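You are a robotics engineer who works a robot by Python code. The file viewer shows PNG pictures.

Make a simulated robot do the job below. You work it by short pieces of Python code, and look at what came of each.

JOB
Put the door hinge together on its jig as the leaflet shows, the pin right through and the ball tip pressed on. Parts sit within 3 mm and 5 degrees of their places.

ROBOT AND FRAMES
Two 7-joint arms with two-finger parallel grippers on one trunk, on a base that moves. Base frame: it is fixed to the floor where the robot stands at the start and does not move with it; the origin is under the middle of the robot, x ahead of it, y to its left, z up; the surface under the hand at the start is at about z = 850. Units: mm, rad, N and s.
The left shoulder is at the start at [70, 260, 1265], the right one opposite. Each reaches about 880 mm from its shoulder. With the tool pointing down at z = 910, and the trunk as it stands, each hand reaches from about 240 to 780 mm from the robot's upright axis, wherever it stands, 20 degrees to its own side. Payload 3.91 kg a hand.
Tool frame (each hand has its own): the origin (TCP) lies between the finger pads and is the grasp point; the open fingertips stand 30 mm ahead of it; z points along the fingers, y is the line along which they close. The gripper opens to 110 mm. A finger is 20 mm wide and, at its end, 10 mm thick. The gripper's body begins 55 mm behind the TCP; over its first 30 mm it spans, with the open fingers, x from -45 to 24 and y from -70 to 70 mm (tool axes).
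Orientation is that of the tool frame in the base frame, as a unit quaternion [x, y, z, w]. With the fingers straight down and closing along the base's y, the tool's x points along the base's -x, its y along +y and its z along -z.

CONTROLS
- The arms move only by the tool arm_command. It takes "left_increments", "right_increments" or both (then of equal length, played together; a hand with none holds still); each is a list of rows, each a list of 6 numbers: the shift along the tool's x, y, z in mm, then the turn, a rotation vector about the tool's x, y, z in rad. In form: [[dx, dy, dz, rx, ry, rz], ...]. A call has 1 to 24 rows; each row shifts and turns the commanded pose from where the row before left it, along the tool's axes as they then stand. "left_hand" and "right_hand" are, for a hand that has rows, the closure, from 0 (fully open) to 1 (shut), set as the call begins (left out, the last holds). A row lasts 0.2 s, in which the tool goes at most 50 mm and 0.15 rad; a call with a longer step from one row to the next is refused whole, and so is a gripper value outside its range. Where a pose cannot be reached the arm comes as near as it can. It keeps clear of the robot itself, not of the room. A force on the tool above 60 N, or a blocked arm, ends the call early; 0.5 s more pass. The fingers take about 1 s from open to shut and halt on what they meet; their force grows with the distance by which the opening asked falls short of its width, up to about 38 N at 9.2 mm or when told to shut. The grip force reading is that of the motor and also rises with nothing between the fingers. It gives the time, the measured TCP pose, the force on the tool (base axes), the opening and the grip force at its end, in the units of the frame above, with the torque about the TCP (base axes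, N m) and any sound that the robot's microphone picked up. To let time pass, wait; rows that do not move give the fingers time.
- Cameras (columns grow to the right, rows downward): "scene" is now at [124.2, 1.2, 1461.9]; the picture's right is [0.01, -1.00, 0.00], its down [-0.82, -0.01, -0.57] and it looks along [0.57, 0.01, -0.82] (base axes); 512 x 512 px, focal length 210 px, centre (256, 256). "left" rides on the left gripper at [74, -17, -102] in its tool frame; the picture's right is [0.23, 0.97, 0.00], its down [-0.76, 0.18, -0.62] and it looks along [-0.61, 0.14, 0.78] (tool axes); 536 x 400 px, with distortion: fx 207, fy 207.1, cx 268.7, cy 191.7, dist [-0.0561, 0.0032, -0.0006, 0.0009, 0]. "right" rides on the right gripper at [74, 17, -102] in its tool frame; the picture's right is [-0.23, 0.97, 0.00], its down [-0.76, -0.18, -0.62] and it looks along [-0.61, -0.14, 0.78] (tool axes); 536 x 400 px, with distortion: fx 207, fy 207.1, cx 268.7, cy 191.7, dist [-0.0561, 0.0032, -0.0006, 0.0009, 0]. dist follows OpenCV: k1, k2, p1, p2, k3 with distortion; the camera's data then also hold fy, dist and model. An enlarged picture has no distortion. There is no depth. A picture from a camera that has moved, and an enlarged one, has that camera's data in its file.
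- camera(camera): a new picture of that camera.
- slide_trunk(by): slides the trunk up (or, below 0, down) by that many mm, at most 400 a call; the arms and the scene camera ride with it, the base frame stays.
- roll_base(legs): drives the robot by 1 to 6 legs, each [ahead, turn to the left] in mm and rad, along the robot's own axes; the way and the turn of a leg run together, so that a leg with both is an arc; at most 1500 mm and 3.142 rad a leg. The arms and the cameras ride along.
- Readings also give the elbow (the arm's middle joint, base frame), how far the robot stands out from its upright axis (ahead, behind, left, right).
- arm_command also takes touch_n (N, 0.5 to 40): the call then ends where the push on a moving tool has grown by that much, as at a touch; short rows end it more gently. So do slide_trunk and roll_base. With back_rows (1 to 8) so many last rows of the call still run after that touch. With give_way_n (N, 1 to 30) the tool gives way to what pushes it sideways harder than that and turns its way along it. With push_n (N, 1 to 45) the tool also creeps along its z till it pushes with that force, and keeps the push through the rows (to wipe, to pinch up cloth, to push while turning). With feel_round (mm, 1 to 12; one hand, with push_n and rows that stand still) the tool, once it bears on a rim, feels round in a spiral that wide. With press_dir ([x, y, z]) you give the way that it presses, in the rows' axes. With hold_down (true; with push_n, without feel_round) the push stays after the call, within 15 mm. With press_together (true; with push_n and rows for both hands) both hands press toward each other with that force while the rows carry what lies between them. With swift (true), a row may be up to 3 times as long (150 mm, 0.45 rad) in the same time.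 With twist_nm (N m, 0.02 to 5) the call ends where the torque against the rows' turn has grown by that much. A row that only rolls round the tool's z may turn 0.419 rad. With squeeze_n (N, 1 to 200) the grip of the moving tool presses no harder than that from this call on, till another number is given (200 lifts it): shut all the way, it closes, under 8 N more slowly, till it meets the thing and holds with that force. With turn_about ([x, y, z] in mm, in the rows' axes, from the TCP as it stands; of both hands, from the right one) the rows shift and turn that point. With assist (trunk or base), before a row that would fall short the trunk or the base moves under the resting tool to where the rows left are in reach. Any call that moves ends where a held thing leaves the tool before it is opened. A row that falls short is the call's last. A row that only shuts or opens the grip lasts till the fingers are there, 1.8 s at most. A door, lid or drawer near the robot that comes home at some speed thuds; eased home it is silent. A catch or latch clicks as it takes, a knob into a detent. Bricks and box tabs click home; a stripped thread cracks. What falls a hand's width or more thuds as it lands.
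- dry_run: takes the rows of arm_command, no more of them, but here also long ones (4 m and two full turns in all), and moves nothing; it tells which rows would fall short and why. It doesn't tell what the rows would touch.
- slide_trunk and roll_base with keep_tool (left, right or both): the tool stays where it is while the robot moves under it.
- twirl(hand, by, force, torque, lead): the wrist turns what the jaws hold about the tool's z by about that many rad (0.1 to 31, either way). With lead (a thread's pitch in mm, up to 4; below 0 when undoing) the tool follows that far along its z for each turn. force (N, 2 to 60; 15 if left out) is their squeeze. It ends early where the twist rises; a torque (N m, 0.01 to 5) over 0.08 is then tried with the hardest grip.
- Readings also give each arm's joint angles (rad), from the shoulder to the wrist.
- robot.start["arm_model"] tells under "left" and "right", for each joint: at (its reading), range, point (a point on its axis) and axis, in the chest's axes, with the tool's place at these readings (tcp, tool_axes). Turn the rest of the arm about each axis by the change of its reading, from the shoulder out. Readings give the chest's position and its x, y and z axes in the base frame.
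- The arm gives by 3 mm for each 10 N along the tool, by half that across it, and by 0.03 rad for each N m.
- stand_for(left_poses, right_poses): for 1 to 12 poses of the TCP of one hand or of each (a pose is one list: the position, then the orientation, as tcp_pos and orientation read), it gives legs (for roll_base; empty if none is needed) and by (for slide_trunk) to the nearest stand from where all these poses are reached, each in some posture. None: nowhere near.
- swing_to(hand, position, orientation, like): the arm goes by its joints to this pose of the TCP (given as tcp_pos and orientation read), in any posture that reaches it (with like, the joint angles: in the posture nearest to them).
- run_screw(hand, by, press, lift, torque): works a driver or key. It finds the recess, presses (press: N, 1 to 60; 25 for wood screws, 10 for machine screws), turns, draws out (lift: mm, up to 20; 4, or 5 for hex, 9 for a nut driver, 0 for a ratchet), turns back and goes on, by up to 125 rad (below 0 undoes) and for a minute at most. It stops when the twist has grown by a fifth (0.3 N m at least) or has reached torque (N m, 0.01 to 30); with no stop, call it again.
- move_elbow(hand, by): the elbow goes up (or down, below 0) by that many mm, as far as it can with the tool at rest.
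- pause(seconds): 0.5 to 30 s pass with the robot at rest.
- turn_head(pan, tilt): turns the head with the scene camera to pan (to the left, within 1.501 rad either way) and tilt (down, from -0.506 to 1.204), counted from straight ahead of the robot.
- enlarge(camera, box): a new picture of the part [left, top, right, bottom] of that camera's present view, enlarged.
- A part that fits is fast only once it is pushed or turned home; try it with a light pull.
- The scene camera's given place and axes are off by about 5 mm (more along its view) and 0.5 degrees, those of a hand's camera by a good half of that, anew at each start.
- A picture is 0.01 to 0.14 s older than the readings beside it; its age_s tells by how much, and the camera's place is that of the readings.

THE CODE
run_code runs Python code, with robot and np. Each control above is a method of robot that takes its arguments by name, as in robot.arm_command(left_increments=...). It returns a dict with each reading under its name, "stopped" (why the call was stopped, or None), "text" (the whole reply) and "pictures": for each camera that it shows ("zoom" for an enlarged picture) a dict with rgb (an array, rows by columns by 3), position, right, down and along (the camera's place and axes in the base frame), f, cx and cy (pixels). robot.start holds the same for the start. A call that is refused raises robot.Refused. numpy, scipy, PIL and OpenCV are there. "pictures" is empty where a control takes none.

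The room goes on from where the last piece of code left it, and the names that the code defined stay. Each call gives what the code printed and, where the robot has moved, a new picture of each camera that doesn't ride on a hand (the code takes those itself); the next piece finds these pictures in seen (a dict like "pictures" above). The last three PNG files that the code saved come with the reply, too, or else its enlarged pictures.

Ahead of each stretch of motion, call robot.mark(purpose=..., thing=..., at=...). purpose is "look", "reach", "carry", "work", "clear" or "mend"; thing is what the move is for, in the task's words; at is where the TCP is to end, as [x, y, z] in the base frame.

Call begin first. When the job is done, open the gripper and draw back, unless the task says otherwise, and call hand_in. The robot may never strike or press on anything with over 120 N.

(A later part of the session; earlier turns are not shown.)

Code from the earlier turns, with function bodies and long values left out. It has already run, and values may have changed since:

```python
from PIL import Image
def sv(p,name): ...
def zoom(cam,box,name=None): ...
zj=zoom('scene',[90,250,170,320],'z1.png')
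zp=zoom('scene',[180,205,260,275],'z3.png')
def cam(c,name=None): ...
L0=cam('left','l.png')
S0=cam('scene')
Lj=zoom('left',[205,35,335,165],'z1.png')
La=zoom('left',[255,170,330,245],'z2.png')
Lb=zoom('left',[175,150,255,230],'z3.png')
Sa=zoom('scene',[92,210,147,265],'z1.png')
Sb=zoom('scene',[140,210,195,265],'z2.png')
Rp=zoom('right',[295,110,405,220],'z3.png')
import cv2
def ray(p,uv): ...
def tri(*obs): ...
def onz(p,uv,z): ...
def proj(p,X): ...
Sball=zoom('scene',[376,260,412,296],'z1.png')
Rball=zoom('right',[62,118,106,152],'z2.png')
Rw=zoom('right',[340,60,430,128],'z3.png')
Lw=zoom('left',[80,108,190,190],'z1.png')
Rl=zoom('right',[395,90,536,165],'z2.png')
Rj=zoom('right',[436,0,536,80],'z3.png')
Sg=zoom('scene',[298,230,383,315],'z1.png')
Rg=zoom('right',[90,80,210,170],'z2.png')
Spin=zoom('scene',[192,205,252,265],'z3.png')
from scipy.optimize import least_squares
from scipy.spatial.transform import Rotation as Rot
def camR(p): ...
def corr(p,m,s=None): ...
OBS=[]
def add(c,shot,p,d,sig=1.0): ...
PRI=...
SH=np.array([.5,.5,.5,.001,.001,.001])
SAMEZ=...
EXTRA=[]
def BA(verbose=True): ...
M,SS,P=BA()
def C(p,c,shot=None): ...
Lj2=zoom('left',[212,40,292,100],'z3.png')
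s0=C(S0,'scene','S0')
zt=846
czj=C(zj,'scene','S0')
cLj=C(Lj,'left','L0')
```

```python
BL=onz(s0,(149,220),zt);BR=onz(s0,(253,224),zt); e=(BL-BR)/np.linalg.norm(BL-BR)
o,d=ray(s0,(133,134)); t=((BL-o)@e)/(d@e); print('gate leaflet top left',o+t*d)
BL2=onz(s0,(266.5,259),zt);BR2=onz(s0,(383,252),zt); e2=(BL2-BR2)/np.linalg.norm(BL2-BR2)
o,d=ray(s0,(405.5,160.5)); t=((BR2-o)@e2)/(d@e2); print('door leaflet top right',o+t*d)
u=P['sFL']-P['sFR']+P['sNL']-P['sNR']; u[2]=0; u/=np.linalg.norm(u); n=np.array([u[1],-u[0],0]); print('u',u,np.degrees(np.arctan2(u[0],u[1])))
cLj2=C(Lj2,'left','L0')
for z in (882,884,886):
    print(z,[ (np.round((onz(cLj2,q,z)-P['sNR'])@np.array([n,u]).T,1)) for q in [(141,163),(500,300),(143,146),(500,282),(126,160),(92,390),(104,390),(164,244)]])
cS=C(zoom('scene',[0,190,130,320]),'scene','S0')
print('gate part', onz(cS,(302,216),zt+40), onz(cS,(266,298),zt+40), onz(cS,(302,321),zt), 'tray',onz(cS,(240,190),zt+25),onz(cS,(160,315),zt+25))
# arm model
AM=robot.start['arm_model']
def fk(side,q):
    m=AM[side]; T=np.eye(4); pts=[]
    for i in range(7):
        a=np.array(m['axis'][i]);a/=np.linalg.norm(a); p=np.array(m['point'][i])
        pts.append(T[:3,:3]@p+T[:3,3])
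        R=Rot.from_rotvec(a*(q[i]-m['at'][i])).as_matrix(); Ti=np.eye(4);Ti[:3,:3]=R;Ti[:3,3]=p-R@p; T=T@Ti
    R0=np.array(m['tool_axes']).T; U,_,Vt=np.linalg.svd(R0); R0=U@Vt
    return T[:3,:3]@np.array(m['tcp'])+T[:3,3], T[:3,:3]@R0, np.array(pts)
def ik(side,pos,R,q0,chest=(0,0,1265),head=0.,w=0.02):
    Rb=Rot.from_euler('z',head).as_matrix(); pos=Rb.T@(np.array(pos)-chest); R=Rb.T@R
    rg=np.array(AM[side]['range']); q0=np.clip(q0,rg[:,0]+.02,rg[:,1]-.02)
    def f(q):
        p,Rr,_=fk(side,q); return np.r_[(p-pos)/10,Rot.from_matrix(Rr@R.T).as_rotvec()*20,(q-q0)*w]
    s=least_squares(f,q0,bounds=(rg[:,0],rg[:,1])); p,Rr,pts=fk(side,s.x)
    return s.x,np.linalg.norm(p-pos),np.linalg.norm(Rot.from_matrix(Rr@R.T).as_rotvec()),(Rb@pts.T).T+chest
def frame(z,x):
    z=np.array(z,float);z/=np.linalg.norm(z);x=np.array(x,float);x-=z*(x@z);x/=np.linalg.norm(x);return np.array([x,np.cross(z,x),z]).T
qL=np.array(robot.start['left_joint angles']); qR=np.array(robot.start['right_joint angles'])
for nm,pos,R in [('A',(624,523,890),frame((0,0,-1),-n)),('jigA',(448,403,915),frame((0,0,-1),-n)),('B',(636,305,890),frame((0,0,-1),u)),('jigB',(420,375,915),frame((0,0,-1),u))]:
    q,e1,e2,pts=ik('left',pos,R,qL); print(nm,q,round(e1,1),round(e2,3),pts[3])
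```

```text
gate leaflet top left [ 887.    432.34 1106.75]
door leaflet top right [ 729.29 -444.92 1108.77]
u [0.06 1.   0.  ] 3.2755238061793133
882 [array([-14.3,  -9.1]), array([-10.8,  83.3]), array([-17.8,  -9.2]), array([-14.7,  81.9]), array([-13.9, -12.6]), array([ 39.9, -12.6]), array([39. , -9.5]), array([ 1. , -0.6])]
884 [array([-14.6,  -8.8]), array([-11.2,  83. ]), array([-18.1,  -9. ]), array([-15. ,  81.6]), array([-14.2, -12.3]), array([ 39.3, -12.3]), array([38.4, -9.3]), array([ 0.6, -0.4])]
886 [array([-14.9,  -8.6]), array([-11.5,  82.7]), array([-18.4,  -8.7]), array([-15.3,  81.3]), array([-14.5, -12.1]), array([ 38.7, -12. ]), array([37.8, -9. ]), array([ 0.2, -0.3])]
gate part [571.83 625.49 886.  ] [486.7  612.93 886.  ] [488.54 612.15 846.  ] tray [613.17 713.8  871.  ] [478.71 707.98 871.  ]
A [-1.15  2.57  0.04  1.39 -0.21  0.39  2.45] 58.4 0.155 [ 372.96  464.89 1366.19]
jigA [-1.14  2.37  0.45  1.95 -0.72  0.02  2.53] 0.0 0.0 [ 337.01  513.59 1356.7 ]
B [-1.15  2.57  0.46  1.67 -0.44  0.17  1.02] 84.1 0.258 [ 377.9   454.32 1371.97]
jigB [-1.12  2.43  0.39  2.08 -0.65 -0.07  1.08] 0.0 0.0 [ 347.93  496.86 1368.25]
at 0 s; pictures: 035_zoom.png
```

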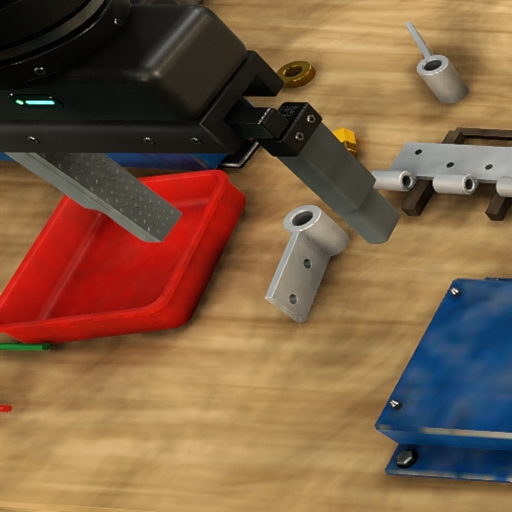

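```python
ST=dict(robot.start)
def upd(r):
    for k,v in r.items():
        if k not in('pictures',): ST[k]=v
    return r
def pose(side): return np.array(ST[side+'_tcp_pos'],float), Rot.from_quat(ST[side+'_orientation']).as_matrix()
def rows_from(p,R,targets):
    rows=[]
    for p2,R2 in targets:
        rows.append(list(map(float,np.r_[R.T@(np.array(p2)-p),Rot.from_matrix(R.T@R2).as_rotvec()]))); p,R=np.array(p2,float),R2
    return rows
Rdn=frame((0,0,-1),-n); Rside=frame((0,0,-1),u)
p,R=pose('left')
r=robot.dry_run(left_increments=rows_from(p,R,[((624,523,960),Rdn),((624,523,890),Rdn),((448,403,960),Rdn),((448,403,915),Rdn),((636,305,960),Rside),((636,305,890),Rside),((420,375,915),Rside)]))
print(r['text'])
for cz in (1265,1165,1100):
  print(cz)
  for seed in (qL,np.array([1.8,.5,-1.4,1.5,-1.1,.5,2.5]),np.array([1.3,.5,-.8,1.5,-.6,.9,2.5])):
    for nm,pos,R in [('A',(624,523,890),Rdn),('jigA',(448,403,915),Rdn),('B',(636,305,890),Rside),('jigB',(420,375,915),Rside)]:
        q,e1,e2,pts=ik('left',pos,R,seed,chest=np.array([0,0,cz])); print('  ',nm,q,round(e1,1),round(e2,3),pts[3])
```

```text
left hand would fall short: row 1, 2, 3, 5, 6, 7 (row 1: joint 1, 2 at its end (1 is at the shoulder); short by 34.0 mm and 0.0 rad; another posture of the arm reaches the last pose; with assist the robot looks for a place from which the rows are in reach)
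1265
   A [-1.15  2.57  0.04  1.39 -0.21  0.39  2.45] 58.4 0.155 [ 372.96  464.89 1366.19]
   jigA [-1.14  2.37  0.45  1.95 -0.72  0.02  2.53] 0.0 0.0 [ 337.01  513.59 1356.7 ]
   B [-1.15  2.57  0.46  1.67 -0.44  0.17  1.02] 84.1 0.258 [ 377.9   454.32 1371.97]
   jigB [-1.12  2.43  0.39  2.08 -0.65 -0.07  1.08] 0.0 0.0 [ 347.93  496.86 1368.25]
   A [ 1.56  0.57 -2.39  0.7  -0.95  0.59  1.84] 0.0 0.0 [ 398.97  447.31 1238.87]
   jigA [ 1.52  1.02 -1.82  1.91 -1.3  -0.12  2.39] 0.0 0.0 [ 293.93  565.82 1246.66]
   B [ 1.68  0.34 -2.42  1.13 -0.84  0.41  0.85] 0.0 0.0 [ 433.98  366.22 1280.45]
   jigB [ 1.55  1.   -1.88  2.05 -1.28 -0.16  0.98] 0.0 0.0 [ 299.4   561.99 1251.49]
   A [ 1.55  0.57 -2.35  0.68 -0.99  0.57  1.8 ] 0.0 0.0 [ 399.21  446.33 1235.21]
   jigA [ 1.31  1.03 -1.5   1.89 -1.47 -0.17  2.36] 0.0 0.0 [ 285.66  567.45 1210.57]
   B [ 1.66  0.35 -2.36  1.11 -0.9   0.38  0.81] 0.0 0.0 [ 433.05  370.05 1274.33]
   jigB [ 1.32  1.02 -1.54  2.04 -1.47 -0.2   0.96] 0.0 0.0 [ 289.01  565.13 1210.85]
1165
   A [-1.15  2.57  0.24  1.15 -0.55  0.68  2.25] 9.2 0.047 [ 375.59  459.88 1268.28]
   jigA [-0.86  2.35  0.45  2.05 -0.87  0.19  2.56] 0.0 0.0 [ 296.82  520.1  1322.91]
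   B [-1.15  2.57  0.73  1.56 -0.79  0.3   0.94] 35.8 0.181 [ 379.39  448.65 1277.67]
   jigB [-0.84  2.38  0.44  2.19 -0.83  0.12  1.12] 0.0 0.0 [ 300.02  510.16 1333.96]
   A [ 1.76  0.62 -2.35  0.81 -1.17  0.56  1.76] 0.0 0.0 [ 388.93  461.56 1205.75]
   jigA [ 1.79  1.04 -1.82  2.01 -1.47  0.07  2.48] 0.0 0.0 [ 284.73  570.43 1204.3 ]
   B [ 1.86  0.39 -2.34  1.23 -1.02  0.46  0.82] 0.0 0.0 [ 420.37  381.54 1245.55]
   jigB [ 1.78  1.03 -1.8   2.17 -1.47  0.06  1.07] 0.0 0.0 [ 288.25  567.92 1204.69]
   A [ 1.74  0.62 -2.28  0.77 -1.22  0.53  1.71] 0.0 0.0 [ 389.74  461.3  1200.3 ]
   jigA [ 1.79  1.04 -1.82  2.01 -1.47  0.07  2.48] 0.0 0.0 [ 284.73  570.43 1204.3 ]
   B [ 1.83  0.4  -2.27  1.21 -1.08  0.42  0.78] 0.0 0.0 [ 420.62  385.98 1237.16]
   jigB [ 1.78  1.03 -1.8   2.17 -1.47  0.06  1.07] 0.0 0.0 [ 288.25  567.92 1204.69]
1100
   A [-1.15  2.57  0.47  0.97 -0.99  0.76  1.94] 0.7 0.005 [ 377.92  454.26 1207.02]
   jigA [-0.69  2.36  0.46  2.06 -0.95  0.33  2.56] 0.0 0.0 [ 268.6   517.67 1295.5 ]
   B [-1.15  2.57  0.94  1.47 -1.07  0.35  0.85] 22.4 0.137 [ 379.61  444.93 1218.11]
   jigB [-0.66  2.38  0.46  2.2  -0.91  0.28  1.13] 0.0 0.0 [ 266.29  509.94 1307.52]
   A [ 1.9   0.6  -2.43  0.82 -1.25  0.65  1.72] 0.0 0.0 [ 384.76  455.49 1182.01]
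   jigA [ 2.07  1.01 -1.99  2.03 -1.47  0.24  2.49] 0.0 0.0 [ 274.72  564.59 1196.73]
   B [ 1.97  0.38 -2.34  1.25 -1.1   0.54  0.79] 0.0 0.0 [ 408.93  380.31 1221.19]
   jigB [ 2.06  1.   -1.93  2.19 -1.47  0.24  1.09] 0.0 0.0 [ 276.44  563.45 1196.63]
   A [ 1.88  0.6  -2.38  0.79 -1.29  0.62  1.69] 0.0 0.0 [ 385.9   455.33 1177.89]
   jigA [ 2.07  1.01 -1.99  2.03 -1.47  0.24  2.49] 0.0 0.0 [ 274.72  564.59 1196.73]
   B [ 1.95  0.4  -2.27  1.23 -1.16  0.51  0.76] 0.0 0.0 [ 410.15  384.12 1213.68]
   jigB [ 2.06  1.   -1.93  2.19 -1.47  0.24  1.09] 0.0 0.0 [ 276.44  563.45 1196.63]
at 0 s; pictures: scene
```

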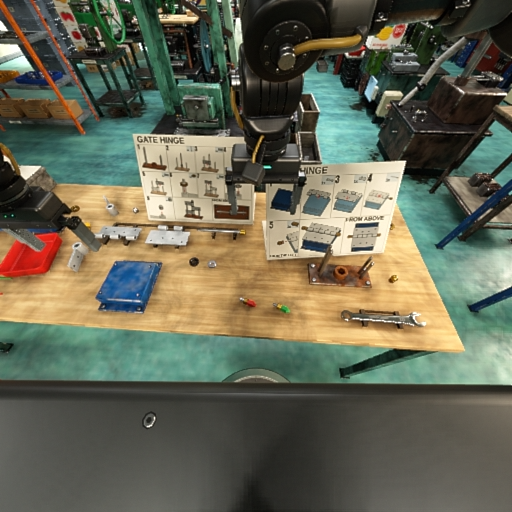

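```python
qn=np.array([1.8,.6,-2.2,1.3,-1.1,.45,2.2])
qA,e1,e2,pts=ik('left',(600,510,1030),Rdn,qn); print(qA,e1,e2)
for t in np.linspace(0,1,11):
    q=qL+(qA-qL)*t; p_,R_,pts=fk('left',q); print(round(t,1),p_+[0,0,1265],R_[:,2],pts[3]+[0,0,1265])
def best(side,pos,R,head,cz=1265,N=12,seed=0):
    rng=np.random.default_rng(seed); rg=np.array(AM[side]['range']); out=[]
    for k in range(N):
        q0=np.array([1.6,.6,-1.6,1.4,-.6,.3,0])+rng.normal(size=7)*[.4,.3,.7,.4,.5,.6,2]
        q,e1,e2,pts=ik(side,pos,R,q0,chest=np.array([0,0,cz]),head=head,w=.01)
        if e1<1 and e2<.01 and q[1]<1.57: out.append((np.min(np.minimum(q-rg[:,0],rg[:,1]-q)),q,pts[3]))
    out.sort(key=lambda a:-a[0]); return out[0] if out else None
Z=np.array([0,0,1.])
print('press')
for head in (0,.3,.6):
  for a in (45,55):
    for camup in (1,-1):
        z=-u*np.cos(np.radians(a))-Z*np.sin(np.radians(a)); R=frame(z,Z*camup)
        print(head,a,camup,best('left',np.array([452,490,894])-20*z,R,head,N=8))
print('pin end')
for head in (0,.3,.6):
    for a in (0,20):
        z=u*np.sin(np.radians(a))-Z*np.cos(np.radians(a))
        print(head,a,best('right',(440,315,916),frame(z,-u),head,N=8))
```

```text
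[ 1.94  0.7  -2.41  1.09 -1.16  0.52  1.9 ] 0.00011138046287295132 8.11445013060766e-07
0.0 [ 393.73  403.45 1135.12] [ 0. -0. -1.] [ 207.1   536.68 1485.76]
0.1 [ 386.47  479.08 1134.81] [ 0.08 -0.09 -0.99] [ 142.31  578.55 1458.37]
0.2 [ 371.2   531.55 1106.89] [ 0.13 -0.2  -0.97] [  96.5   610.28 1408.89]
0.3 [ 362.59  553.8  1057.44] [ 0.17 -0.33 -0.93] [  76.87  630.51 1347.28]
0.4 [368.68 546.24 999.96] [ 0.17 -0.45 -0.88] [  85.81  638.68 1285.64]
0.5 [389.4  517.09 948.5 ] [ 0.13 -0.54 -0.83] [ 120.48  635.04 1235.9 ]
0.6 [420.08 480.33 912.52] [ 0.06 -0.58 -0.81] [ 173.56  620.56 1207.54]
0.7 [456.96 451.86 896.65] [-0.03 -0.56 -0.83] [ 234.82  596.73 1206.14]
0.8 [499.85 444.8  904.87] [-0.08 -0.45 -0.89] [ 293.05  565.3  1232.7 ]
0.9 [549.34 465.28 945.2 ] [-0.08 -0.26 -0.96] [ 337.94  528.06 1283.97]
1.0 [ 600.  510. 1030.] [ 0.  0. -1.] [ 361.37  486.54 1353.33]
press
0 45 1 (np.float64(0.1512681939457119), array([ 1.65,  1.11, -2.41,  1.24, -0.63,  1.03, -2.85]), array([ 256.57,  590.37, 1257.02]))
0 45 -1 (np.float64(0.47257287872613585), array([ 1.49,  1.13, -2.09,  1.17, -0.95,  0.97,  0.08]), array([ 254.44,  590.3 , 1235.04]))
0 55 1 (np.float64(0.09082597950675408), array([ 1.65,  1.16, -2.23,  1.35, -0.87,  0.75, -2.91]), array([ 244.44,  597.  , 1260.6 ]))
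0 55 -1 (np.float64(0.4685872099804116), array([ 1.54,  1.18, -2.04,  1.33, -1.  ,  0.71,  0.16]), array([ 240.75,  598.41, 1246.58]))
0.3 45 1 (np.float64(0.1322258326536958), array([ 1.42,  0.41, -2.31,  0.47, -1.23,  1.39,  2.87]), array([ 284.23,  496.77, 1190.23]))
0.3 45 -1 (np.float64(0.26185439939079025), array([ 1.51,  0.57, -2.3 ,  0.82, -0.78,  1.23,  0.19]), array([ 250.17,  542.3 , 1224.21]))
0.3 55 1 (np.float64(0.11483495636008101), array([ 1.65,  0.61, -2.45,  1.09, -0.55,  0.99, -2.7 ]), array([ 239.79,  554.75, 1267.27]))
0.3 55 -1 (np.float64(0.4236088662155346), array([ 1.53,  0.61, -2.1 ,  0.94, -1.04,  0.9 ,  0.08]), array([ 242.35,  550.9 , 1234.96]))
0.6 45 1 None
0.6 45 -1 None
0.6 55 1 None
0.6 55 -1 None
pin end
0 0 None
0 20 None
0.3 0 None
0.3 20 (np.float64(0.15760470910638463), array([ 1.28, -0.24, -1.45,  1.08, -1.23, -0.35,  1.54]), array([ 438.16,  -10.1 , 1165.49]))
0.6 0 (np.float64(0.28243776569929757), array([ 1.6 , -0.12, -1.99,  1.23, -1.18,  0.16,  2.03]), array([ 471.43,   94.7 , 1263.82]))
0.6 20 (np.float64(0.519235909141723), array([ 1.54,  0.13, -1.89,  1.58, -0.95, -0.21,  2.08]), array([ 527.62,   22.89, 1242.45]))
at 0 s; pictures: none, as the robot has not moved
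```

```python
F110=[zoom('left',[125,120,215,210]),zoom('left',[318,150,408,240])]
F110pose=pose('left')
def show(r,side='left'):
    print('t',r['t'],'stopped',r['stopped']); 
    print(side,r[side+'_tcp_pos'],r[side+'_orientation'],'F',r[side+'_ft_force'],'T',r[side+'_torque'],'open',r[side+'_opening'],r[side+'_grasp_force'],'q',r[side+'_joint angles'],'chest',r['chest position'])
    known=('t:','left_','right_','trunk','robot x','stands','chest','head')
    for l in r['text'].split('\n'):
        if not l.startswith(known): print('  >',l)
def quat(R): return [float(a) for a in Rot.from_matrix(R).as_quat()]
tgt=[575.,505.,1060.]
qA,e1,e2,pts=ik('left',tgt,Rdn,qn); print(qA,e1,pts[3])
robot.mark(purpose='reach',thing='three-knuckle hinge leaf',at=[624,523,890])
try:
    r=upd(robot.swing_to(hand='left',position=tgt,orientation=quat(Rdn),like=[float(a) for a in qA])); show(r)
    L1=cam('left','l.png')
except robot.Refused as e: print('refused',e)
```

```text
[ 2.04  0.77 -2.37  1.25 -1.24  0.45  1.93] 6.113894621049706e-05 [ 336.04  507.65 1374.2 ]
t 5.4 stopped None
left [575.5, 504.2, 1059.6] [0.027, 1.0, -0.002, 0.002] F [0.1, 0.4, 0.3] T [0.02, 0.01, 0.01] open 110.1 0.1 q [2.018, 0.785, -2.302, 1.236, -1.285, 0.428, 1.913] chest [0.1, 0.3, 1263.0]
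at 5 s; pictures: scene, l.png
```

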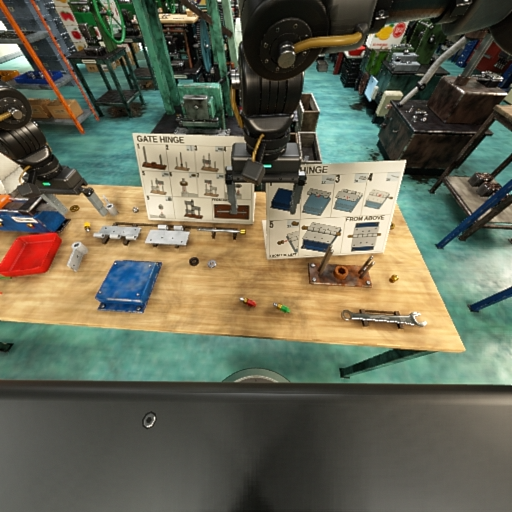

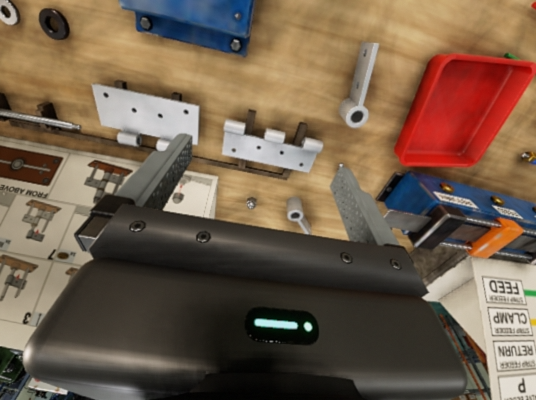

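```python
L1a=zoom('left',[215,100,330,185],'z1.png')
L1b=zoom('left',[85,72,205,162],'z2.png')
L1j=zoom('left',[120,0,260,75],'z3.png')
L1p=zoom('left',[0,0,100,140])
print({k:v for k,v in L1.items() if k!='rgb'})
```

```text
{'position': array([ 500.4,  492.9, 1162.8]), 'right': array([-0.17,  0.98, -0.  ]), 'down': array([0.77, 0.14, 0.62]), 'along': array([ 0.62,  0.1 , -0.78]), 'f': 207.0, 'cx': 268.7, 'cy': 191.7, 'fy': 207.1, 'dist': array([-0.06,  0.  , -0.  ,  0.  ,  0.  ]), 'model': 'radial', 'age_s': 0.121}
at 5 s; pictures: z1.png, z2.png, z3.png
```

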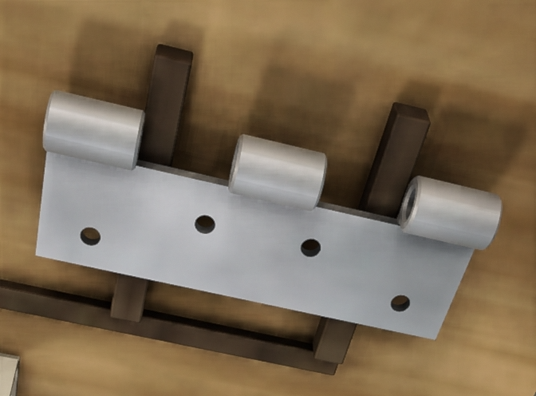

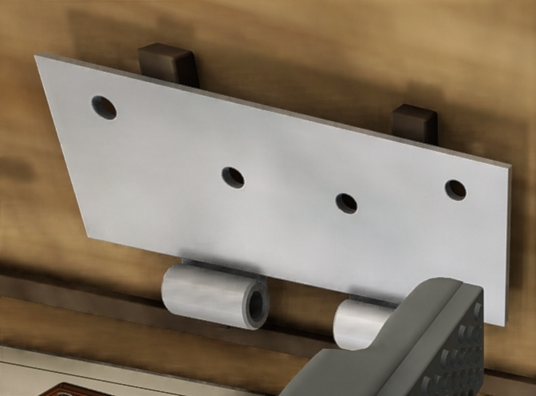

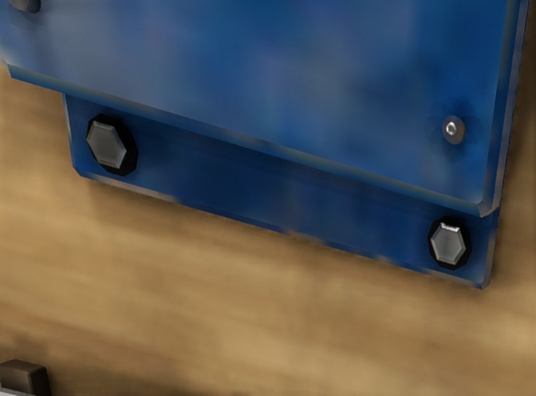

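```python
def hole(p,uv,rad=22,frac=0.6):
    # centre of a dark hole in a light plate, by an ellipse through its rim
    g=cv2.cvtColor(np.asarray(p['rgb']).astype(np.uint8),cv2.COLOR_RGB2BGR)[:,:,0].astype(np.float32)
    from scipy.ndimage import map_coordinates
    c=np.array(uv,float)
    for it in range(2):
        pts=[]
        for a in np.linspace(0,2*np.pi,48,endpoint=False):
            d=np.array([np.cos(a),np.sin(a)]); rr=np.arange(0,rad,.25)
            v=map_coordinates(g,[c[1]+rr*d[1],c[0]+rr*d[0]],order=1,mode='nearest')
            hi=np.median(v[-12:]); lo=v.min(); th=lo+frac*(hi-lo)
            k=np.where(v<th)[0]
            if len(k) and k[-1]<len(rr)-1:
                k=k[-1]; pts.append(c+d*(rr[k]+.25*(th-v[k])/(v[k+1]-v[k]+1e-6)))
        el=cv2.fitEllipse(np.array(pts,np.float32)); c=np.array(el[0])
    return c,el[1]
def addholes(c,shot,p,d,rad=20,sig=.7):
    for n_,uv in d.items():
        cc,ax=hole(p,uv,rad); print(n_,uv,cc,np.round(ax,1)); add(c,shot,p,{n_:cc},sig)
addholes('left','L1',L1a,dict(A4=(90,236),A3=(205,224),A2=(310,247),A1=(400,303)))
addholes('left','L1',L1b,dict(B4=(104,107),B3=(233,177),B2=(346,203),B1=(455,190)))
add('left','L1',L1a,dict(AcR=(36,254),AcL=(435,339)))
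add('left','L1',L1b,dict(BcNR=(34,55),BcFR=(87,236),BcNL=(509,168),BcFL=(504,326)))
add('left','L1',L1j,dict(sFL=(451,128)))
M,SS,P=BA()
sv(L1p,'z1.png')
```

```text
A4 (90, 236) [ 89.9  235.92] [17.7 20.7]
A3 (205, 224) [204.49 223.95] [18.2 20.3]
A2 (310, 247) [310.23 247.41] [17.8 19.9]
A1 (400, 303) [399.85 302.84] [16.2 19.5]
B4 (104, 107) [103.65 107.26] [17.5 29.3]
B3 (233, 177) [232.55 177.12] [16.8 25.8]
B2 (346, 203) [346.04 203.02] [17.1 24.1]
B1 (455, 190) [455.08 189.67] [18.1 23.5]
rms 0.4360937164327583
scene [-0.92 -2.87  0.66] [0.11 0.25 0.24]
left [ 0.36  1.19 -1.7 ] [ 0.03  0.07 -0.02]
right [-0.97 -1.73  1.85] [-0.17 -0.   -0.09]
A1 [671.41 578.66 861.52] [2.47 2.25 2.55]
A2 [654.96 541.2  861.54] [2.39 2.11 2.55]
A3 [652.54 502.95 861.56] [2.36 2.   2.55]
A4 [664.17 463.89 861.57] [2.36 1.92 2.55]
AcL [684.24 595.94 861.45] [2.53 2.32 2.55]
AcR [674.95 445.1  861.42] [2.38 1.89 2.55]
Ak1 [630.24 569.88 867.28] [2.47 2.3  2.61]
Ak2 [626.24 508.88 867.28] [2.39 2.12 2.61]
Ak3 [622.48 448.38 867.24] [2.34 1.96 2.61]
B1 [614.18 390.19 861.6 ] [2.21 1.74 2.54]
B2 [625.86 351.18 861.58] [2.22 1.69 2.54]
B3 [623.52 313.13 861.57] [2.21 1.65 2.54]
B4 [607.16 275.91 861.58] [2.18 1.61 2.54]
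BcFL [664.74 405.44 861.55] [2.33 1.81 2.55]
BcFR [655.18 255.16 861.56] [2.28 1.64 2.55]
BcNL [603.35 408.85 861.42] [2.21 1.78 2.54]
BcNR [594.23 258.54 861.37] [2.17 1.61 2.54]
Bk1 [670.87 345.12 867.25] [2.45 1.8  2.61]
Bk2 [667.26 285.07 867.25] [2.44 1.71 2.61]
bNL [363.17 463.59 856.45] [2.1  1.97 2.79]
bNR [356.43 353.02 856.43] [2.05 1.71 2.79]
ball [ 461.76 -445.75  863.02] [2.8  3.98 4.03]
g1 [ 492.45 -207.6   998.41] [2.4  2.37 3.04]
g2 [ 473.49 -206.28  998.38] [2.33 2.36 3.04]
g3 [ 484.83 -340.62  949.41] [2.6  3.13 3.34]
g4 [ 465.72 -339.67  949.4 ] [2.52 3.12 3.33]
gb1 [ 510.86 -188.14  858.89] [2.58 2.32 3.65]
gb2 [ 456.64 -184.52  858.89] [2.39 2.3  3.65]
gb3 [ 446.01 -357.38  858.88] [2.58 3.22 3.65]
pH [648.17  53.33 870.4 ] [2.47 1.75 2.88]
pT [659.14 226.66 870.4 ] [2.57 1.79 2.89]
sFL [492.15 457.66 892.63] [2.08 1.8  2.42]
sFR [485.34 343.54 892.62] [2.07 1.66 2.43]
sNL [392.26 463.2  892.62] [2.06 1.89 2.43]
sNR [385.67 348.91 892.6 ] [2.   1.67 2.43]
wB [528.93 219.01 852.83] [2.12 1.58 2.71]
wS [520.73 156.23 849.78] [2.12 1.56 2.74]
at 5 s; pictures: z1.png
```

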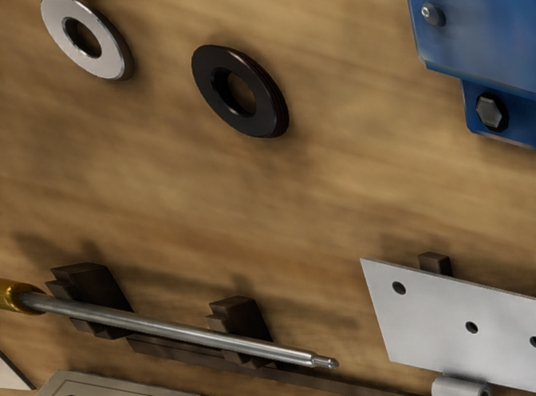

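```python
from scipy.spatial.transform import Slerp
from scipy.interpolate import CubicSpline
def path(side,way,step=32.,astep=.11,nmin=3,start=None):
    # smooth path through way points [(pos,R)...], eased at both ends
    p0,R0=start if start is not None else pose(side)
    ps=np.array([p0]+[np.array(w[0],float) for w in way]); Rs=Rot.from_matrix(np.array([R0]+[w[1] for w in way]))
    seg=[max(np.linalg.norm(ps[i+1]-ps[i])/step,(Rs[i+1]*Rs[i].inv()).magnitude()/astep,1e-3) for i in range(len(way))]
    s=np.r_[0,np.cumsum(seg)]; N=int(min(24,max(nmin,np.ceil(s[-1]*1.12)+1)))
    from scipy.interpolate import PchipInterpolator
    f=PchipInterpolator(s,ps) if len(way)>1 else (lambda t:ps[0]+(ps[1]-ps[0])*t/s[-1])
    sl=Slerp(s,Rs)
    w=np.ones(N)
    if N>=4: w[0]=.55; w[-1]=.4; w[-2]=.8
    ts=np.clip(np.cumsum(w)/w.sum()*s[-1],0,s[-1])
    T=[(f(t),sl(t).as_matrix()) for t in ts]
    return rows_from(p0,R0,T),T
def clos(mm): return float(np.clip(1-mm/110.,0,1))
def go(side,way,opening=None,dry=False,step=32.,astep=.11,nmin=3,**kw):
    rows,T=path(side,way,step,astep,nmin)
    a={side+'_increments':rows}
    d=robot.dry_run(**a)
    if dry or 'fall short' in d['text'].split('\n')[0] and 'no row' not in d['text'].lower():
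        print('dry:',len(rows),d['text']); return None
    if opening is not None: a[side+'_hand']=clos(opening)
    r=upd(robot.arm_command(**a,**kw)); show(r,side); return r
uA=P['A1']-P['A4']; uA[2]=0; uA/=np.linalg.norm(uA); nA=np.array([uA[1],-uA[0],0])
kA=(P['A1']+P['A4'])/2-40.3*nA; kA[2]=867.3; print(kA,uA)
RA=frame((0,0,-1),-nA)
go('left',[(kA-1.5*nA+[0,0,65],RA)],dry=True)
go('left',[(kA-1.5*nA+[0,0,22],RA)],dry=True)
```

```text
[627.57 523.81 867.3 ] [0.06 1.   0.  ]
dry: 6 every row is in reach
dry: 8 every row is in reach
at 5 s; pictures: scene
```

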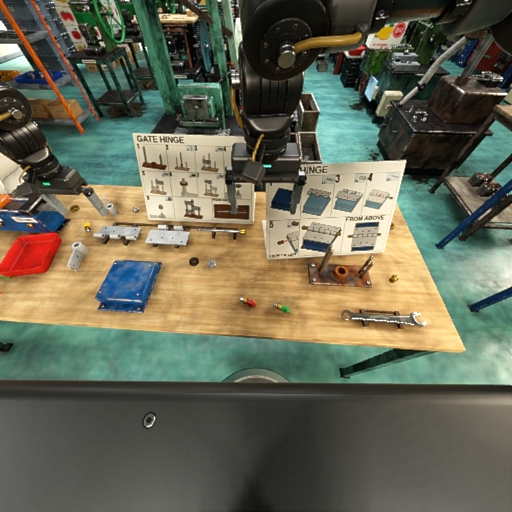

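```python
robot.mark(purpose='reach',thing='three-knuckle hinge leaf',at=[626,524,889])
r=go('left',[(kA-1.5*nA+[0,0,58],RA)],opening=46)
L2=cam('left','l.png')
L2a=zoom('left',[150,80,370,245],'z1.png')
```

```text
t 7.3 stopped None
left [625.6, 523.0, 925.4] [0.035, 0.999, 0.0, -0.003] F [0.2, -0.2, -0.8] T [-0.02, -0.02, 0.0] open 46.1 0.1 q [1.585, 0.581, -2.265, 0.651, -1.124, 0.538, 1.689] chest [-0.2, 0.3, 1268.3]
  > left joints allow a turn about the tool's z of: [4.887, -1.571]
at 7 s; pictures: scene, l.png, z1.png
```

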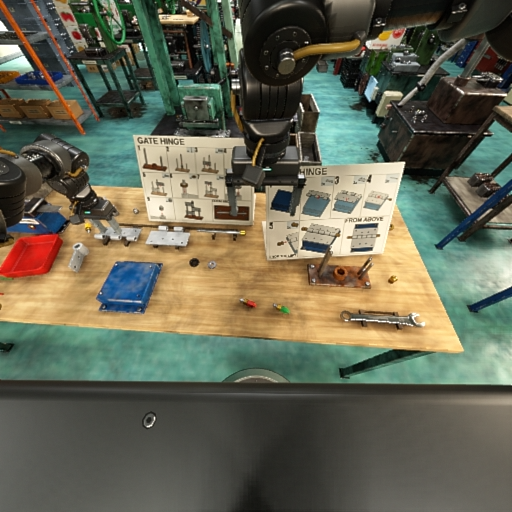

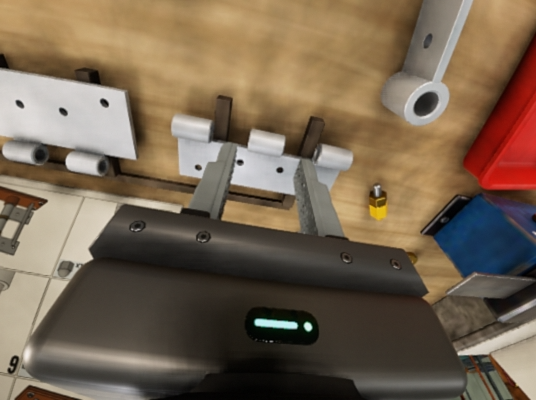

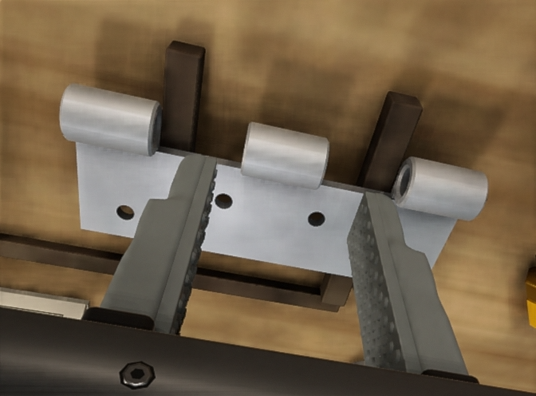

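```python
L2b=zoom('left',[0,70,145,180],'z1.png')
L2f=zoom('left',[205,120,335,215],'z2.png')
addholes('left','L2',L2a,dict(A4=(125,212),A3=(223,201),A2=(316,219)),rad=15)
add('left','L2',L2a,dict(AcR=(80,229)))
# overlay of nominal fingertip corners
def overlay(p,pts,name,lines=()):
    im=np.ascontiguousarray(np.asarray(p['rgb']).astype(np.uint8)); k=2
    im=cv2.resize(im,None,fx=k,fy=k,interpolation=cv2.INTER_CUBIC)
    f=lambda X: tuple(int(round(a)) for a in (proj(p,X)+.5)*k-.5)
    for X in pts: cv2.circle(im,f(X),2,(255,0,0),-1)
    for ln in lines:
        for a,b in zip(ln[:-1],ln[1:]): cv2.line(im,f(a),f(b),(255,0,0),1,cv2.LINE_AA)
    Image.fromarray(im).save(name)
p,R=pose('left'); w=23
ln=[[p+R@np.array(a) for a in [(10,s*w,0),(10,s*w,30),(-10,s*w,30),(-10,s*w,0)]] for s in(1,-1)]+[[p+R@np.array(a) for a in [(10,s*w,30),(10,s*(w+10),30),(10,s*(w+10),10)]] for s in(1,-1)]
overlay(C(L2f,'left'),[],'z3.png',ln)
```

```text
A4 (125, 212) [124.96 212.07] [13.9 18.4]
A3 (223, 201) [221.71 200.82] [14.7 22.5]
A2 (316, 219) [315.94 218.67] [14.5 17.1]
at 7 s; pictures: z1.png, z2.png, z3.png
```

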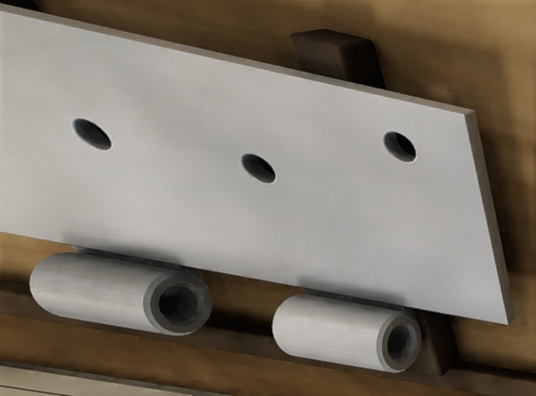

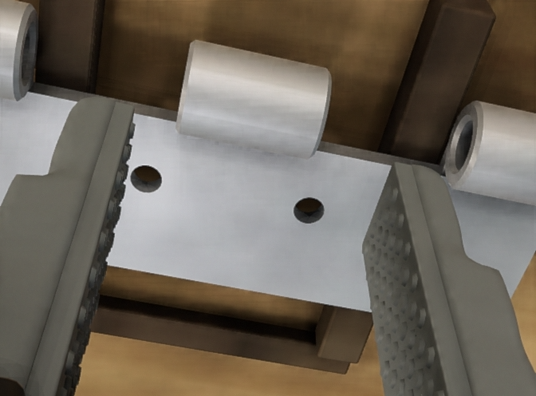

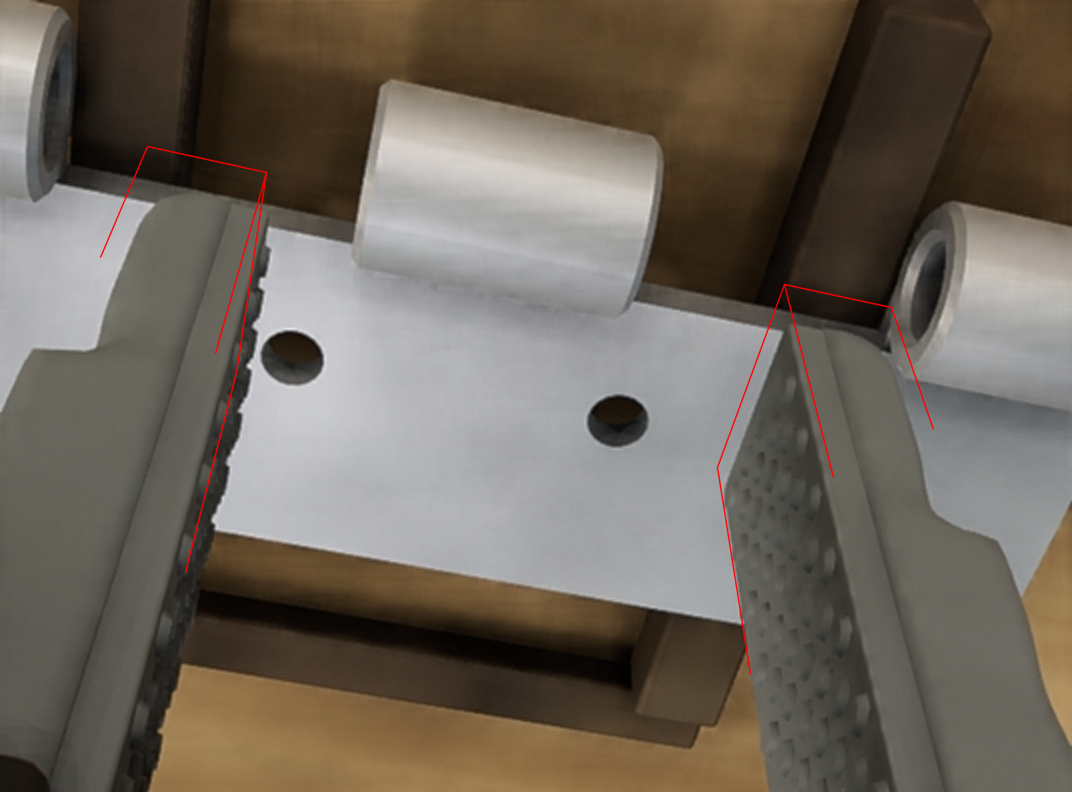

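```python
sv(F110[0],'z1.png'); sv(F110[1],'z2.png')
addholes('left','L2',L2b,dict(B3=(92,134),B2=(258,168),B1=(400,146)),rad=30,sig=1)
addholes('left','L2',L2f,dict(A2=(309,210)),rad=24)
add('left','L2',L2f,dict(A3=(146,178.5)))
OBS[:]=[o for o in OBS if not(o[2] is L2a and o[3]=='A3')]
add('left','L2',L2b,dict(BcNL=(467,114),BcFL=(508,324)),1.5)
add('left','L1',L1p,dict(sFR=(427,11),pT=(337,364),wS=(81,38),wB=(233,93)),1.5)
M,SS,P=BA()
```

```text
B3 (92, 134) [ 91.85 133.65] [19.5 44.5]
B2 (258, 168) [258.22 167.68] [20.1 39.5]
B1 (400, 146) [399.6  146.18] [22.  37.8]
A2 (309, 210) [308.41 209.95] [25.7 30.3]
rms 0.43745973662810755
scene [-1.14 -3.13  0.48] [0.05 0.28 0.24]
left [ 0.38  1.16 -1.65] [ 0.11  0.05 -0.01]
right [-1.   -1.89  1.62] [-0.13 -0.03 -0.1 ]
A1 [670.65 578.1  861.36] [2.17 1.83 2.22]
A2 [654.16 540.71 861.37] [2.11 1.76 2.22]
A3 [651.78 502.49 861.4 ] [2.08 1.7  2.22]
A4 [663.39 463.42 861.43] [2.07 1.66 2.22]
AcL [683.44 595.35 861.29] [2.22 1.88 2.22]
AcR [674.28 444.64 861.29] [2.08 1.66 2.22]
Ak1 [629.52 569.37 867.15] [2.23 1.94 2.31]
Ak2 [625.53 508.44 867.15] [2.15 1.84 2.3 ]
Ak3 [621.78 448.   867.11] [2.11 1.74 2.3 ]
B1 [613.46 389.82 861.48] [1.99 1.57 2.21]
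B2 [625.19 350.89 861.41] [1.99 1.55 2.21]
B3 [622.88 312.89 861.38] [1.98 1.54 2.21]
B4 [606.48 275.65 861.42] [1.97 1.52 2.22]
BcFL [663.98 405.06 861.4 ] [2.05 1.61 2.22]
BcFR [654.46 254.91 861.4 ] [2.03 1.54 2.22]
BcNL [602.74 408.65 861.21] [1.99 1.59 2.21]
BcNR [593.56 258.3  861.21] [1.97 1.51 2.22]
Bk1 [670.12 344.77 867.12] [2.18 1.66 2.31]
Bk2 [666.51 284.76 867.12] [2.18 1.61 2.31]
bNL [362.65 463.3  856.56] [2.   1.77 2.51]
bNR [355.88 352.79 856.55] [1.96 1.61 2.51]
ball [ 460.94 -445.67  863.37] [2.71 3.57 3.77]
g1 [ 491.76 -207.53  998.66] [2.33 2.11 2.88]
g2 [ 472.83 -206.22  998.64] [2.27 2.1  2.88]
g3 [ 484.09 -340.52  949.71] [2.53 2.77 3.14]
g4 [ 465.   -339.58  949.71] [2.45 2.77 3.13]
gb1 [ 510.03 -188.15  859.2 ] [2.47 2.06 3.39]
gb2 [ 455.86 -184.54  859.21] [2.31 2.05 3.39]
gb3 [ 445.22 -357.36  859.19] [2.5  2.85 3.39]
pH [647.79  52.93 869.71] [2.2  1.62 2.36]
pT [658.97 226.84 869.66] [2.11 1.59 2.35]
sFL [491.64 457.35 892.69] [1.95 1.61 2.15]
sFR [484.57 343.19 892.71] [1.92 1.54 2.15]
sNL [391.76 462.92 892.7 ] [1.98 1.7  2.16]
sNR [385.15 348.69 892.68] [1.93 1.58 2.16]
wB [528.26 218.71 853.03] [1.95 1.5  2.28]
wS [519.8  155.93 850.4 ] [1.96 1.5  2.3 ]
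at 7 s; pictures: z1.png, z2.png
```

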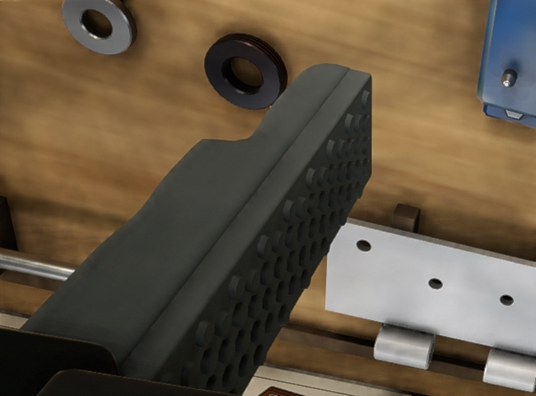

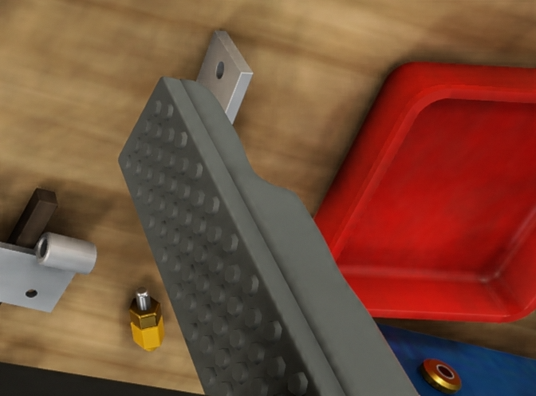

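```python
def intool(p,tp,R,dy=0):
    q=dict(p); q['position']=R.T@(np.array(p['position'])-tp)-np.array([0,dy,0])
    for k in('right','down','along'): q[k]=R.T@np.array(p[k])
    return q
p2,R2=pose('left')
t0=intool(L0,*F110pose); t2=intool(L2,p2,R2); print(t0['position'],t2['position'],t0['along'],t2['along'])
def tc(p,c='left'):
    # the picture's camera in the tool frame, nominal mount + adjusted offset
    q=dict(p); s=-1 if c=='left' else 1
    q['position']=np.array([74,17*s,-102.]); q['right']=np.array([-.228*s,.9737,0]); q['along']=np.array([-.607,-.142*s,.782]); q['down']=np.cross(q['along'],q['right'])
    return corr(q,M[c])
def sh(q,dy): q=dict(q); q['position']=q['position']-np.array([0,dy,0]); return q
for nm,pa,a,b,s in [('near -y',F110[0],(371,73),(133,103),-1),('near +y',F110[1],(161,76),(393,162),1),('far +y',F110[1],(118,160),(362,244),1),('seam -y',F110[0],(350,67),(116,100),-1),('seam +y',F110[1],(182,80),(412,165),1)]:
    print(nm,*tri((sh(tc(pa),s*55.05),a),(sh(tc(L2f),s*23.05),b)))
for nm,pa,a in [('near -y',F110[0],(371,73)),('far -y',F110[0],(371,176)),('near +y',F110[1],(161,76)),('far +y',F110[1],(118,160))]:
    print(nm,[onz(tc(pa),a,z) for z in (26,28,30)])
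```

```text
[  74.34  -18.65 -102.4 ] [  73.77  -16.08 -101.76] [-0.61  0.14  0.78] [-0.61  0.14  0.78]
near -y [ 4.43 -0.9  34.89] [0.12, 0.12]
near +y [ 4.7   1.3  33.13] [0.01, 0.01]
far +y [-14.08   1.1   32.54] [0.25, 0.25]
seam -y [ 5.33 -3.78 33.24] [0.05, 0.05]
seam +y [ 5.77  4.33 31.29] [0.06, 0.06]
near -y [array([  8.76, -53.45,  26.  ]), array([  7.76, -54.01,  28.  ]), array([  6.75, -54.58,  30.  ])]
far -y [array([ -9.82, -53.4 ,  26.  ]), array([-11.12, -53.96,  28.  ]), array([-12.41, -54.53,  30.  ])]
near +y [array([ 8.3 , 52.56, 26.  ]), array([ 7.29, 53.62, 28.  ]), array([ 6.28, 54.69, 30.  ])]
far +y [array([-10.14,  52.73,  26.  ]), array([-11.43,  53.8 ,  28.  ]), array([-12.73,  54.87,  30.  ])]
at 7 s; pictures: none, as the robot has not moved
```

```python
FING=[('left',F110[0],(371,73),-55.05,1),('left',F110[0],(371,176),-55.05,-1),('left',F110[1],(161,76),55.05,1),('left',F110[1],(118,160),55.05,-1),
      ('left',L2f,(133,103),-23.05,1),('left',L2f,(393,162),23.05,1),('left',L2f,(362,244),23.05,-1)]
def tcm(p,c,m):
    q=dict(p); s=-1 if c=='left' else 1
    q['position']=np.array([74,17*s,-102.]); q['right']=np.array([-.228*s,.9737,0]); q['along']=np.array([-.607,-.142*s,.782]); q['down']=np.cross(q['along'],q['right'])
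    return corr(q,m)
def BA(verbose=True,only=None):
    names=sorted({o[3] for o in OBS}); shots=sorted({o[1] for o in OBS}); cams=['scene','left','right']
    names=[n for n in names if len({o[1] for o in OBS if o[3]==n})>1]
    ob=[o for o in OBS if o[3] in names]
    X0=np.array([tri(*[(o[2],o[4]) for o in ob if o[3]==n])[0] for n in names])
    ni={n:i for i,n in enumerate(names)}; si={s:i for i,s in enumerate(shots)}
    k0=21; k1=k0+6*len(shots)
    Rs=np.array([camR(o[2]) for o in ob]); Os=np.array([o[2]['position'] for o in ob]); UV=np.array([o[4] for o in ob]); SG=np.array([o[5] for o in ob])
    K=np.array([[o[2]['f'],o[2]['cx'],o[2]['cy']] for o in ob]); ci=np.array([cams.index(o[0]) for o in ob]); sj=np.array([si[o[1]] for o in ob]); pj=np.array([ni[o[3]] for o in ob])
    PR=np.array([PRI[c] for c in cams])
    def un(x): return x[:18].reshape(3,6)*PR, x[k0:k1].reshape(-1,6)*SH, x[k1:].reshape(-1,3)
    def res(x):
        Mm,S,X=un(x); d=Mm[ci]+S[sj]
        Xc=np.einsum('nji,nj->ni',Rs,X[pj]-Os)-d[:,:3]; Xc=Rot.from_rotvec(d[:,3:]).inv().apply(Xc)
        r=[x[:k1],((Xc[:,:2]/Xc[:,2:]*K[:,:1]+K[:,1:]-UV)/SG[:,None]).ravel()]
        for g in SAMEZ:
            z=np.array([X[ni[n],2] for n in g if n in ni])
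            if len(z)>1: r.append((z-z.mean())/0.2)
        for c,p,uv,y,sx in FING:
            Xf=np.array([sx*(9.5+.5*x[18]),y+np.sign(y)*(.5+.5*x[19]),30+.5*x[20]])
            r.append((proj(tcm(p,c,Mm[cams.index(c)]),Xf)-uv)/2.)
        Pp={n:X[ni[n]] for n in names}
        for f in EXTRA: r.append(np.atleast_1d(f(Pp)))
        return np.concatenate(r)
    s=least_squares(res,np.r_[np.zeros(k1),X0.ravel()],loss='soft_l1',f_scale=2.0,max_nfev=40)
    Mm,S,X=un(s.x); Pp={n:X[ni[n]] for n in names}
    Cv=np.linalg.pinv(s.jac.T@s.jac); sd=np.sqrt(np.diag(Cv))[k1:].reshape(-1,3)
    r=s.fun[k1:k1+2*len(ob)].reshape(-1,2)
    if verbose:
        print('rms',np.sqrt((r**2).mean()),'fing',s.x[18:21])
        for i,c in enumerate(cams): print(c,Mm[i][:3],np.degrees(Mm[i][3:]))
        for s_ in shots: print(s_,S[si[s_]][:3],np.degrees(S[si[s_]][3:]))
        for n in names:
            if only is None or n[0] in only: print(n,Pp[n],sd[ni[n]])
        for o,e in zip(ob,r):
            if np.linalg.norm(e)>2.5: print('bad',o[1],o[3],e)
    return {c:Mm[i] for i,c in enumerate(cams)},{s_:S[si[s_]] for s_ in shots},Pp
PRI['left']=PRI['right']=np.array([2,2,4,.004,.004,.004]); SH=np.array([.7,.7,.7,.0012,.0012,.0012])
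M,SS,P=BA(only='ABspw')
```

```text
rms 0.43616960544862926 fing [0.32 0.43 0.03]
scene [-0.71 -2.18 -2.94] [0.02 0.21 0.16]
left [ 0.93 -0.55 -6.35] [ 0.14  0.11 -0.09]
right [-1.52 -2.45 -1.88] [-0.07  0.04 -0.18]
L0 [-0.08  0.54 -0.02] [-0.02  0.01  0.04]
L1 [-0.19 -0.54  0.29] [ 0.02  0.01 -0.04]
L2 [ 0.3   0.22 -0.15] [ 0.   -0.    0.01]
R0 [-0.18 -0.26 -0.06] [-0.01  0.   -0.02]
S0 [-0.02 -0.06 -0.04] [0.   0.01 0.  ]
A1 [665.8  578.04 864.22] [1.11 0.79 1.47]
A2 [649.43 540.68 864.23] [1.03 0.68 1.48]
A3 [647.13 502.52 864.25] [1.01 0.61 1.47]
A4 [658.79 463.52 864.29] [1.03 0.58 1.47]
AcL [678.55 595.3  864.15] [1.18 0.86 1.47]
AcR [669.7  444.77 864.14] [1.07 0.61 1.47]
Ak1 [624.8  569.3  869.97] [1.24 1.05 1.61]
Ak2 [620.93 508.43 869.98] [1.15 0.93 1.6 ]
Ak3 [617.29 448.04 869.94] [1.13 0.84 1.6 ]
B1 [609.08 389.91 864.34] [0.93 0.56 1.46]
B2 [620.87 351.04 864.26] [0.96 0.61 1.46]
B3 [618.63 313.07 864.24] [0.98 0.66 1.46]
B4 [602.32 275.85 864.28] [0.99 0.71 1.47]
BcFL [659.49 405.22 864.25] [1.04 0.61 1.47]
BcFR [650.28 255.22 864.25] [1.1  0.78 1.47]
BcNL [598.34 408.69 864.06] [0.92 0.56 1.46]
BcNR [589.45 258.49 864.07] [1.01 0.76 1.47]
Bk1 [665.73 345.   869.95] [1.3  0.87 1.61]
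Bk2 [662.24 285.07 869.95] [1.34 0.89 1.61]
pH [643.93  53.46 872.61] [1.46 1.29 1.67]
pT [654.8  227.2  872.55] [1.26 0.94 1.66]
sFL [487.3  457.14 895.57] [0.79 0.55 1.42]
sFR [480.45 343.08 895.58] [0.86 0.65 1.42]
sNL [387.51 462.54 895.57] [0.86 0.75 1.43]
sNR [381.1  348.4  895.55] [0.88 0.73 1.43]
wB [524.3  218.82 855.96] [1.01 0.83 1.56]
wS [515.96 156.1  853.35] [1.06 0.96 1.6 ]
at 7 s; pictures: none, as the robot has not moved
```

```python
uA=P['A1']-P['A4']; uA[2]=0; uA/=np.linalg.norm(uA); nA=np.array([uA[1],-uA[0],0])
kA=(P['A1']+P['A4'])/2-40.4*nA; kA[2]=870.0; print(kA,uA)
RA=frame((0,0,-1),-nA)
g=kA-2.0*nA+[0,0,23.0]
robot.mark(purpose='reach',thing='three-knuckle hinge leaf',at=[float(a) for a in g])
r=go('left',[(g+[0,0,16],RA),(g,RA)],step=12,touch_n=8)
L3=cam('left'); L3a=zoom('left',[150,80,390,260],'z1.png')
```

```text
[621.97 523.25 870.  ] [0.06 1.   0.  ]
t 9.1 stopped None
left [620.0, 525.3, 892.6] [0.029, 1.0, 0.001, 0.003] F [-1.2, 0.4, -0.3] T [0.02, -0.03, 0.0] open 46.1 0.0 q [1.513, 0.6, -2.171, 0.639, -1.114, 0.461, 1.676] chest [-0.9, 1.0, 1267.0]
  > left joints allow a turn about the tool's z of: [4.887, -1.745]
at 9 s; pictures: scene, z1.png
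```

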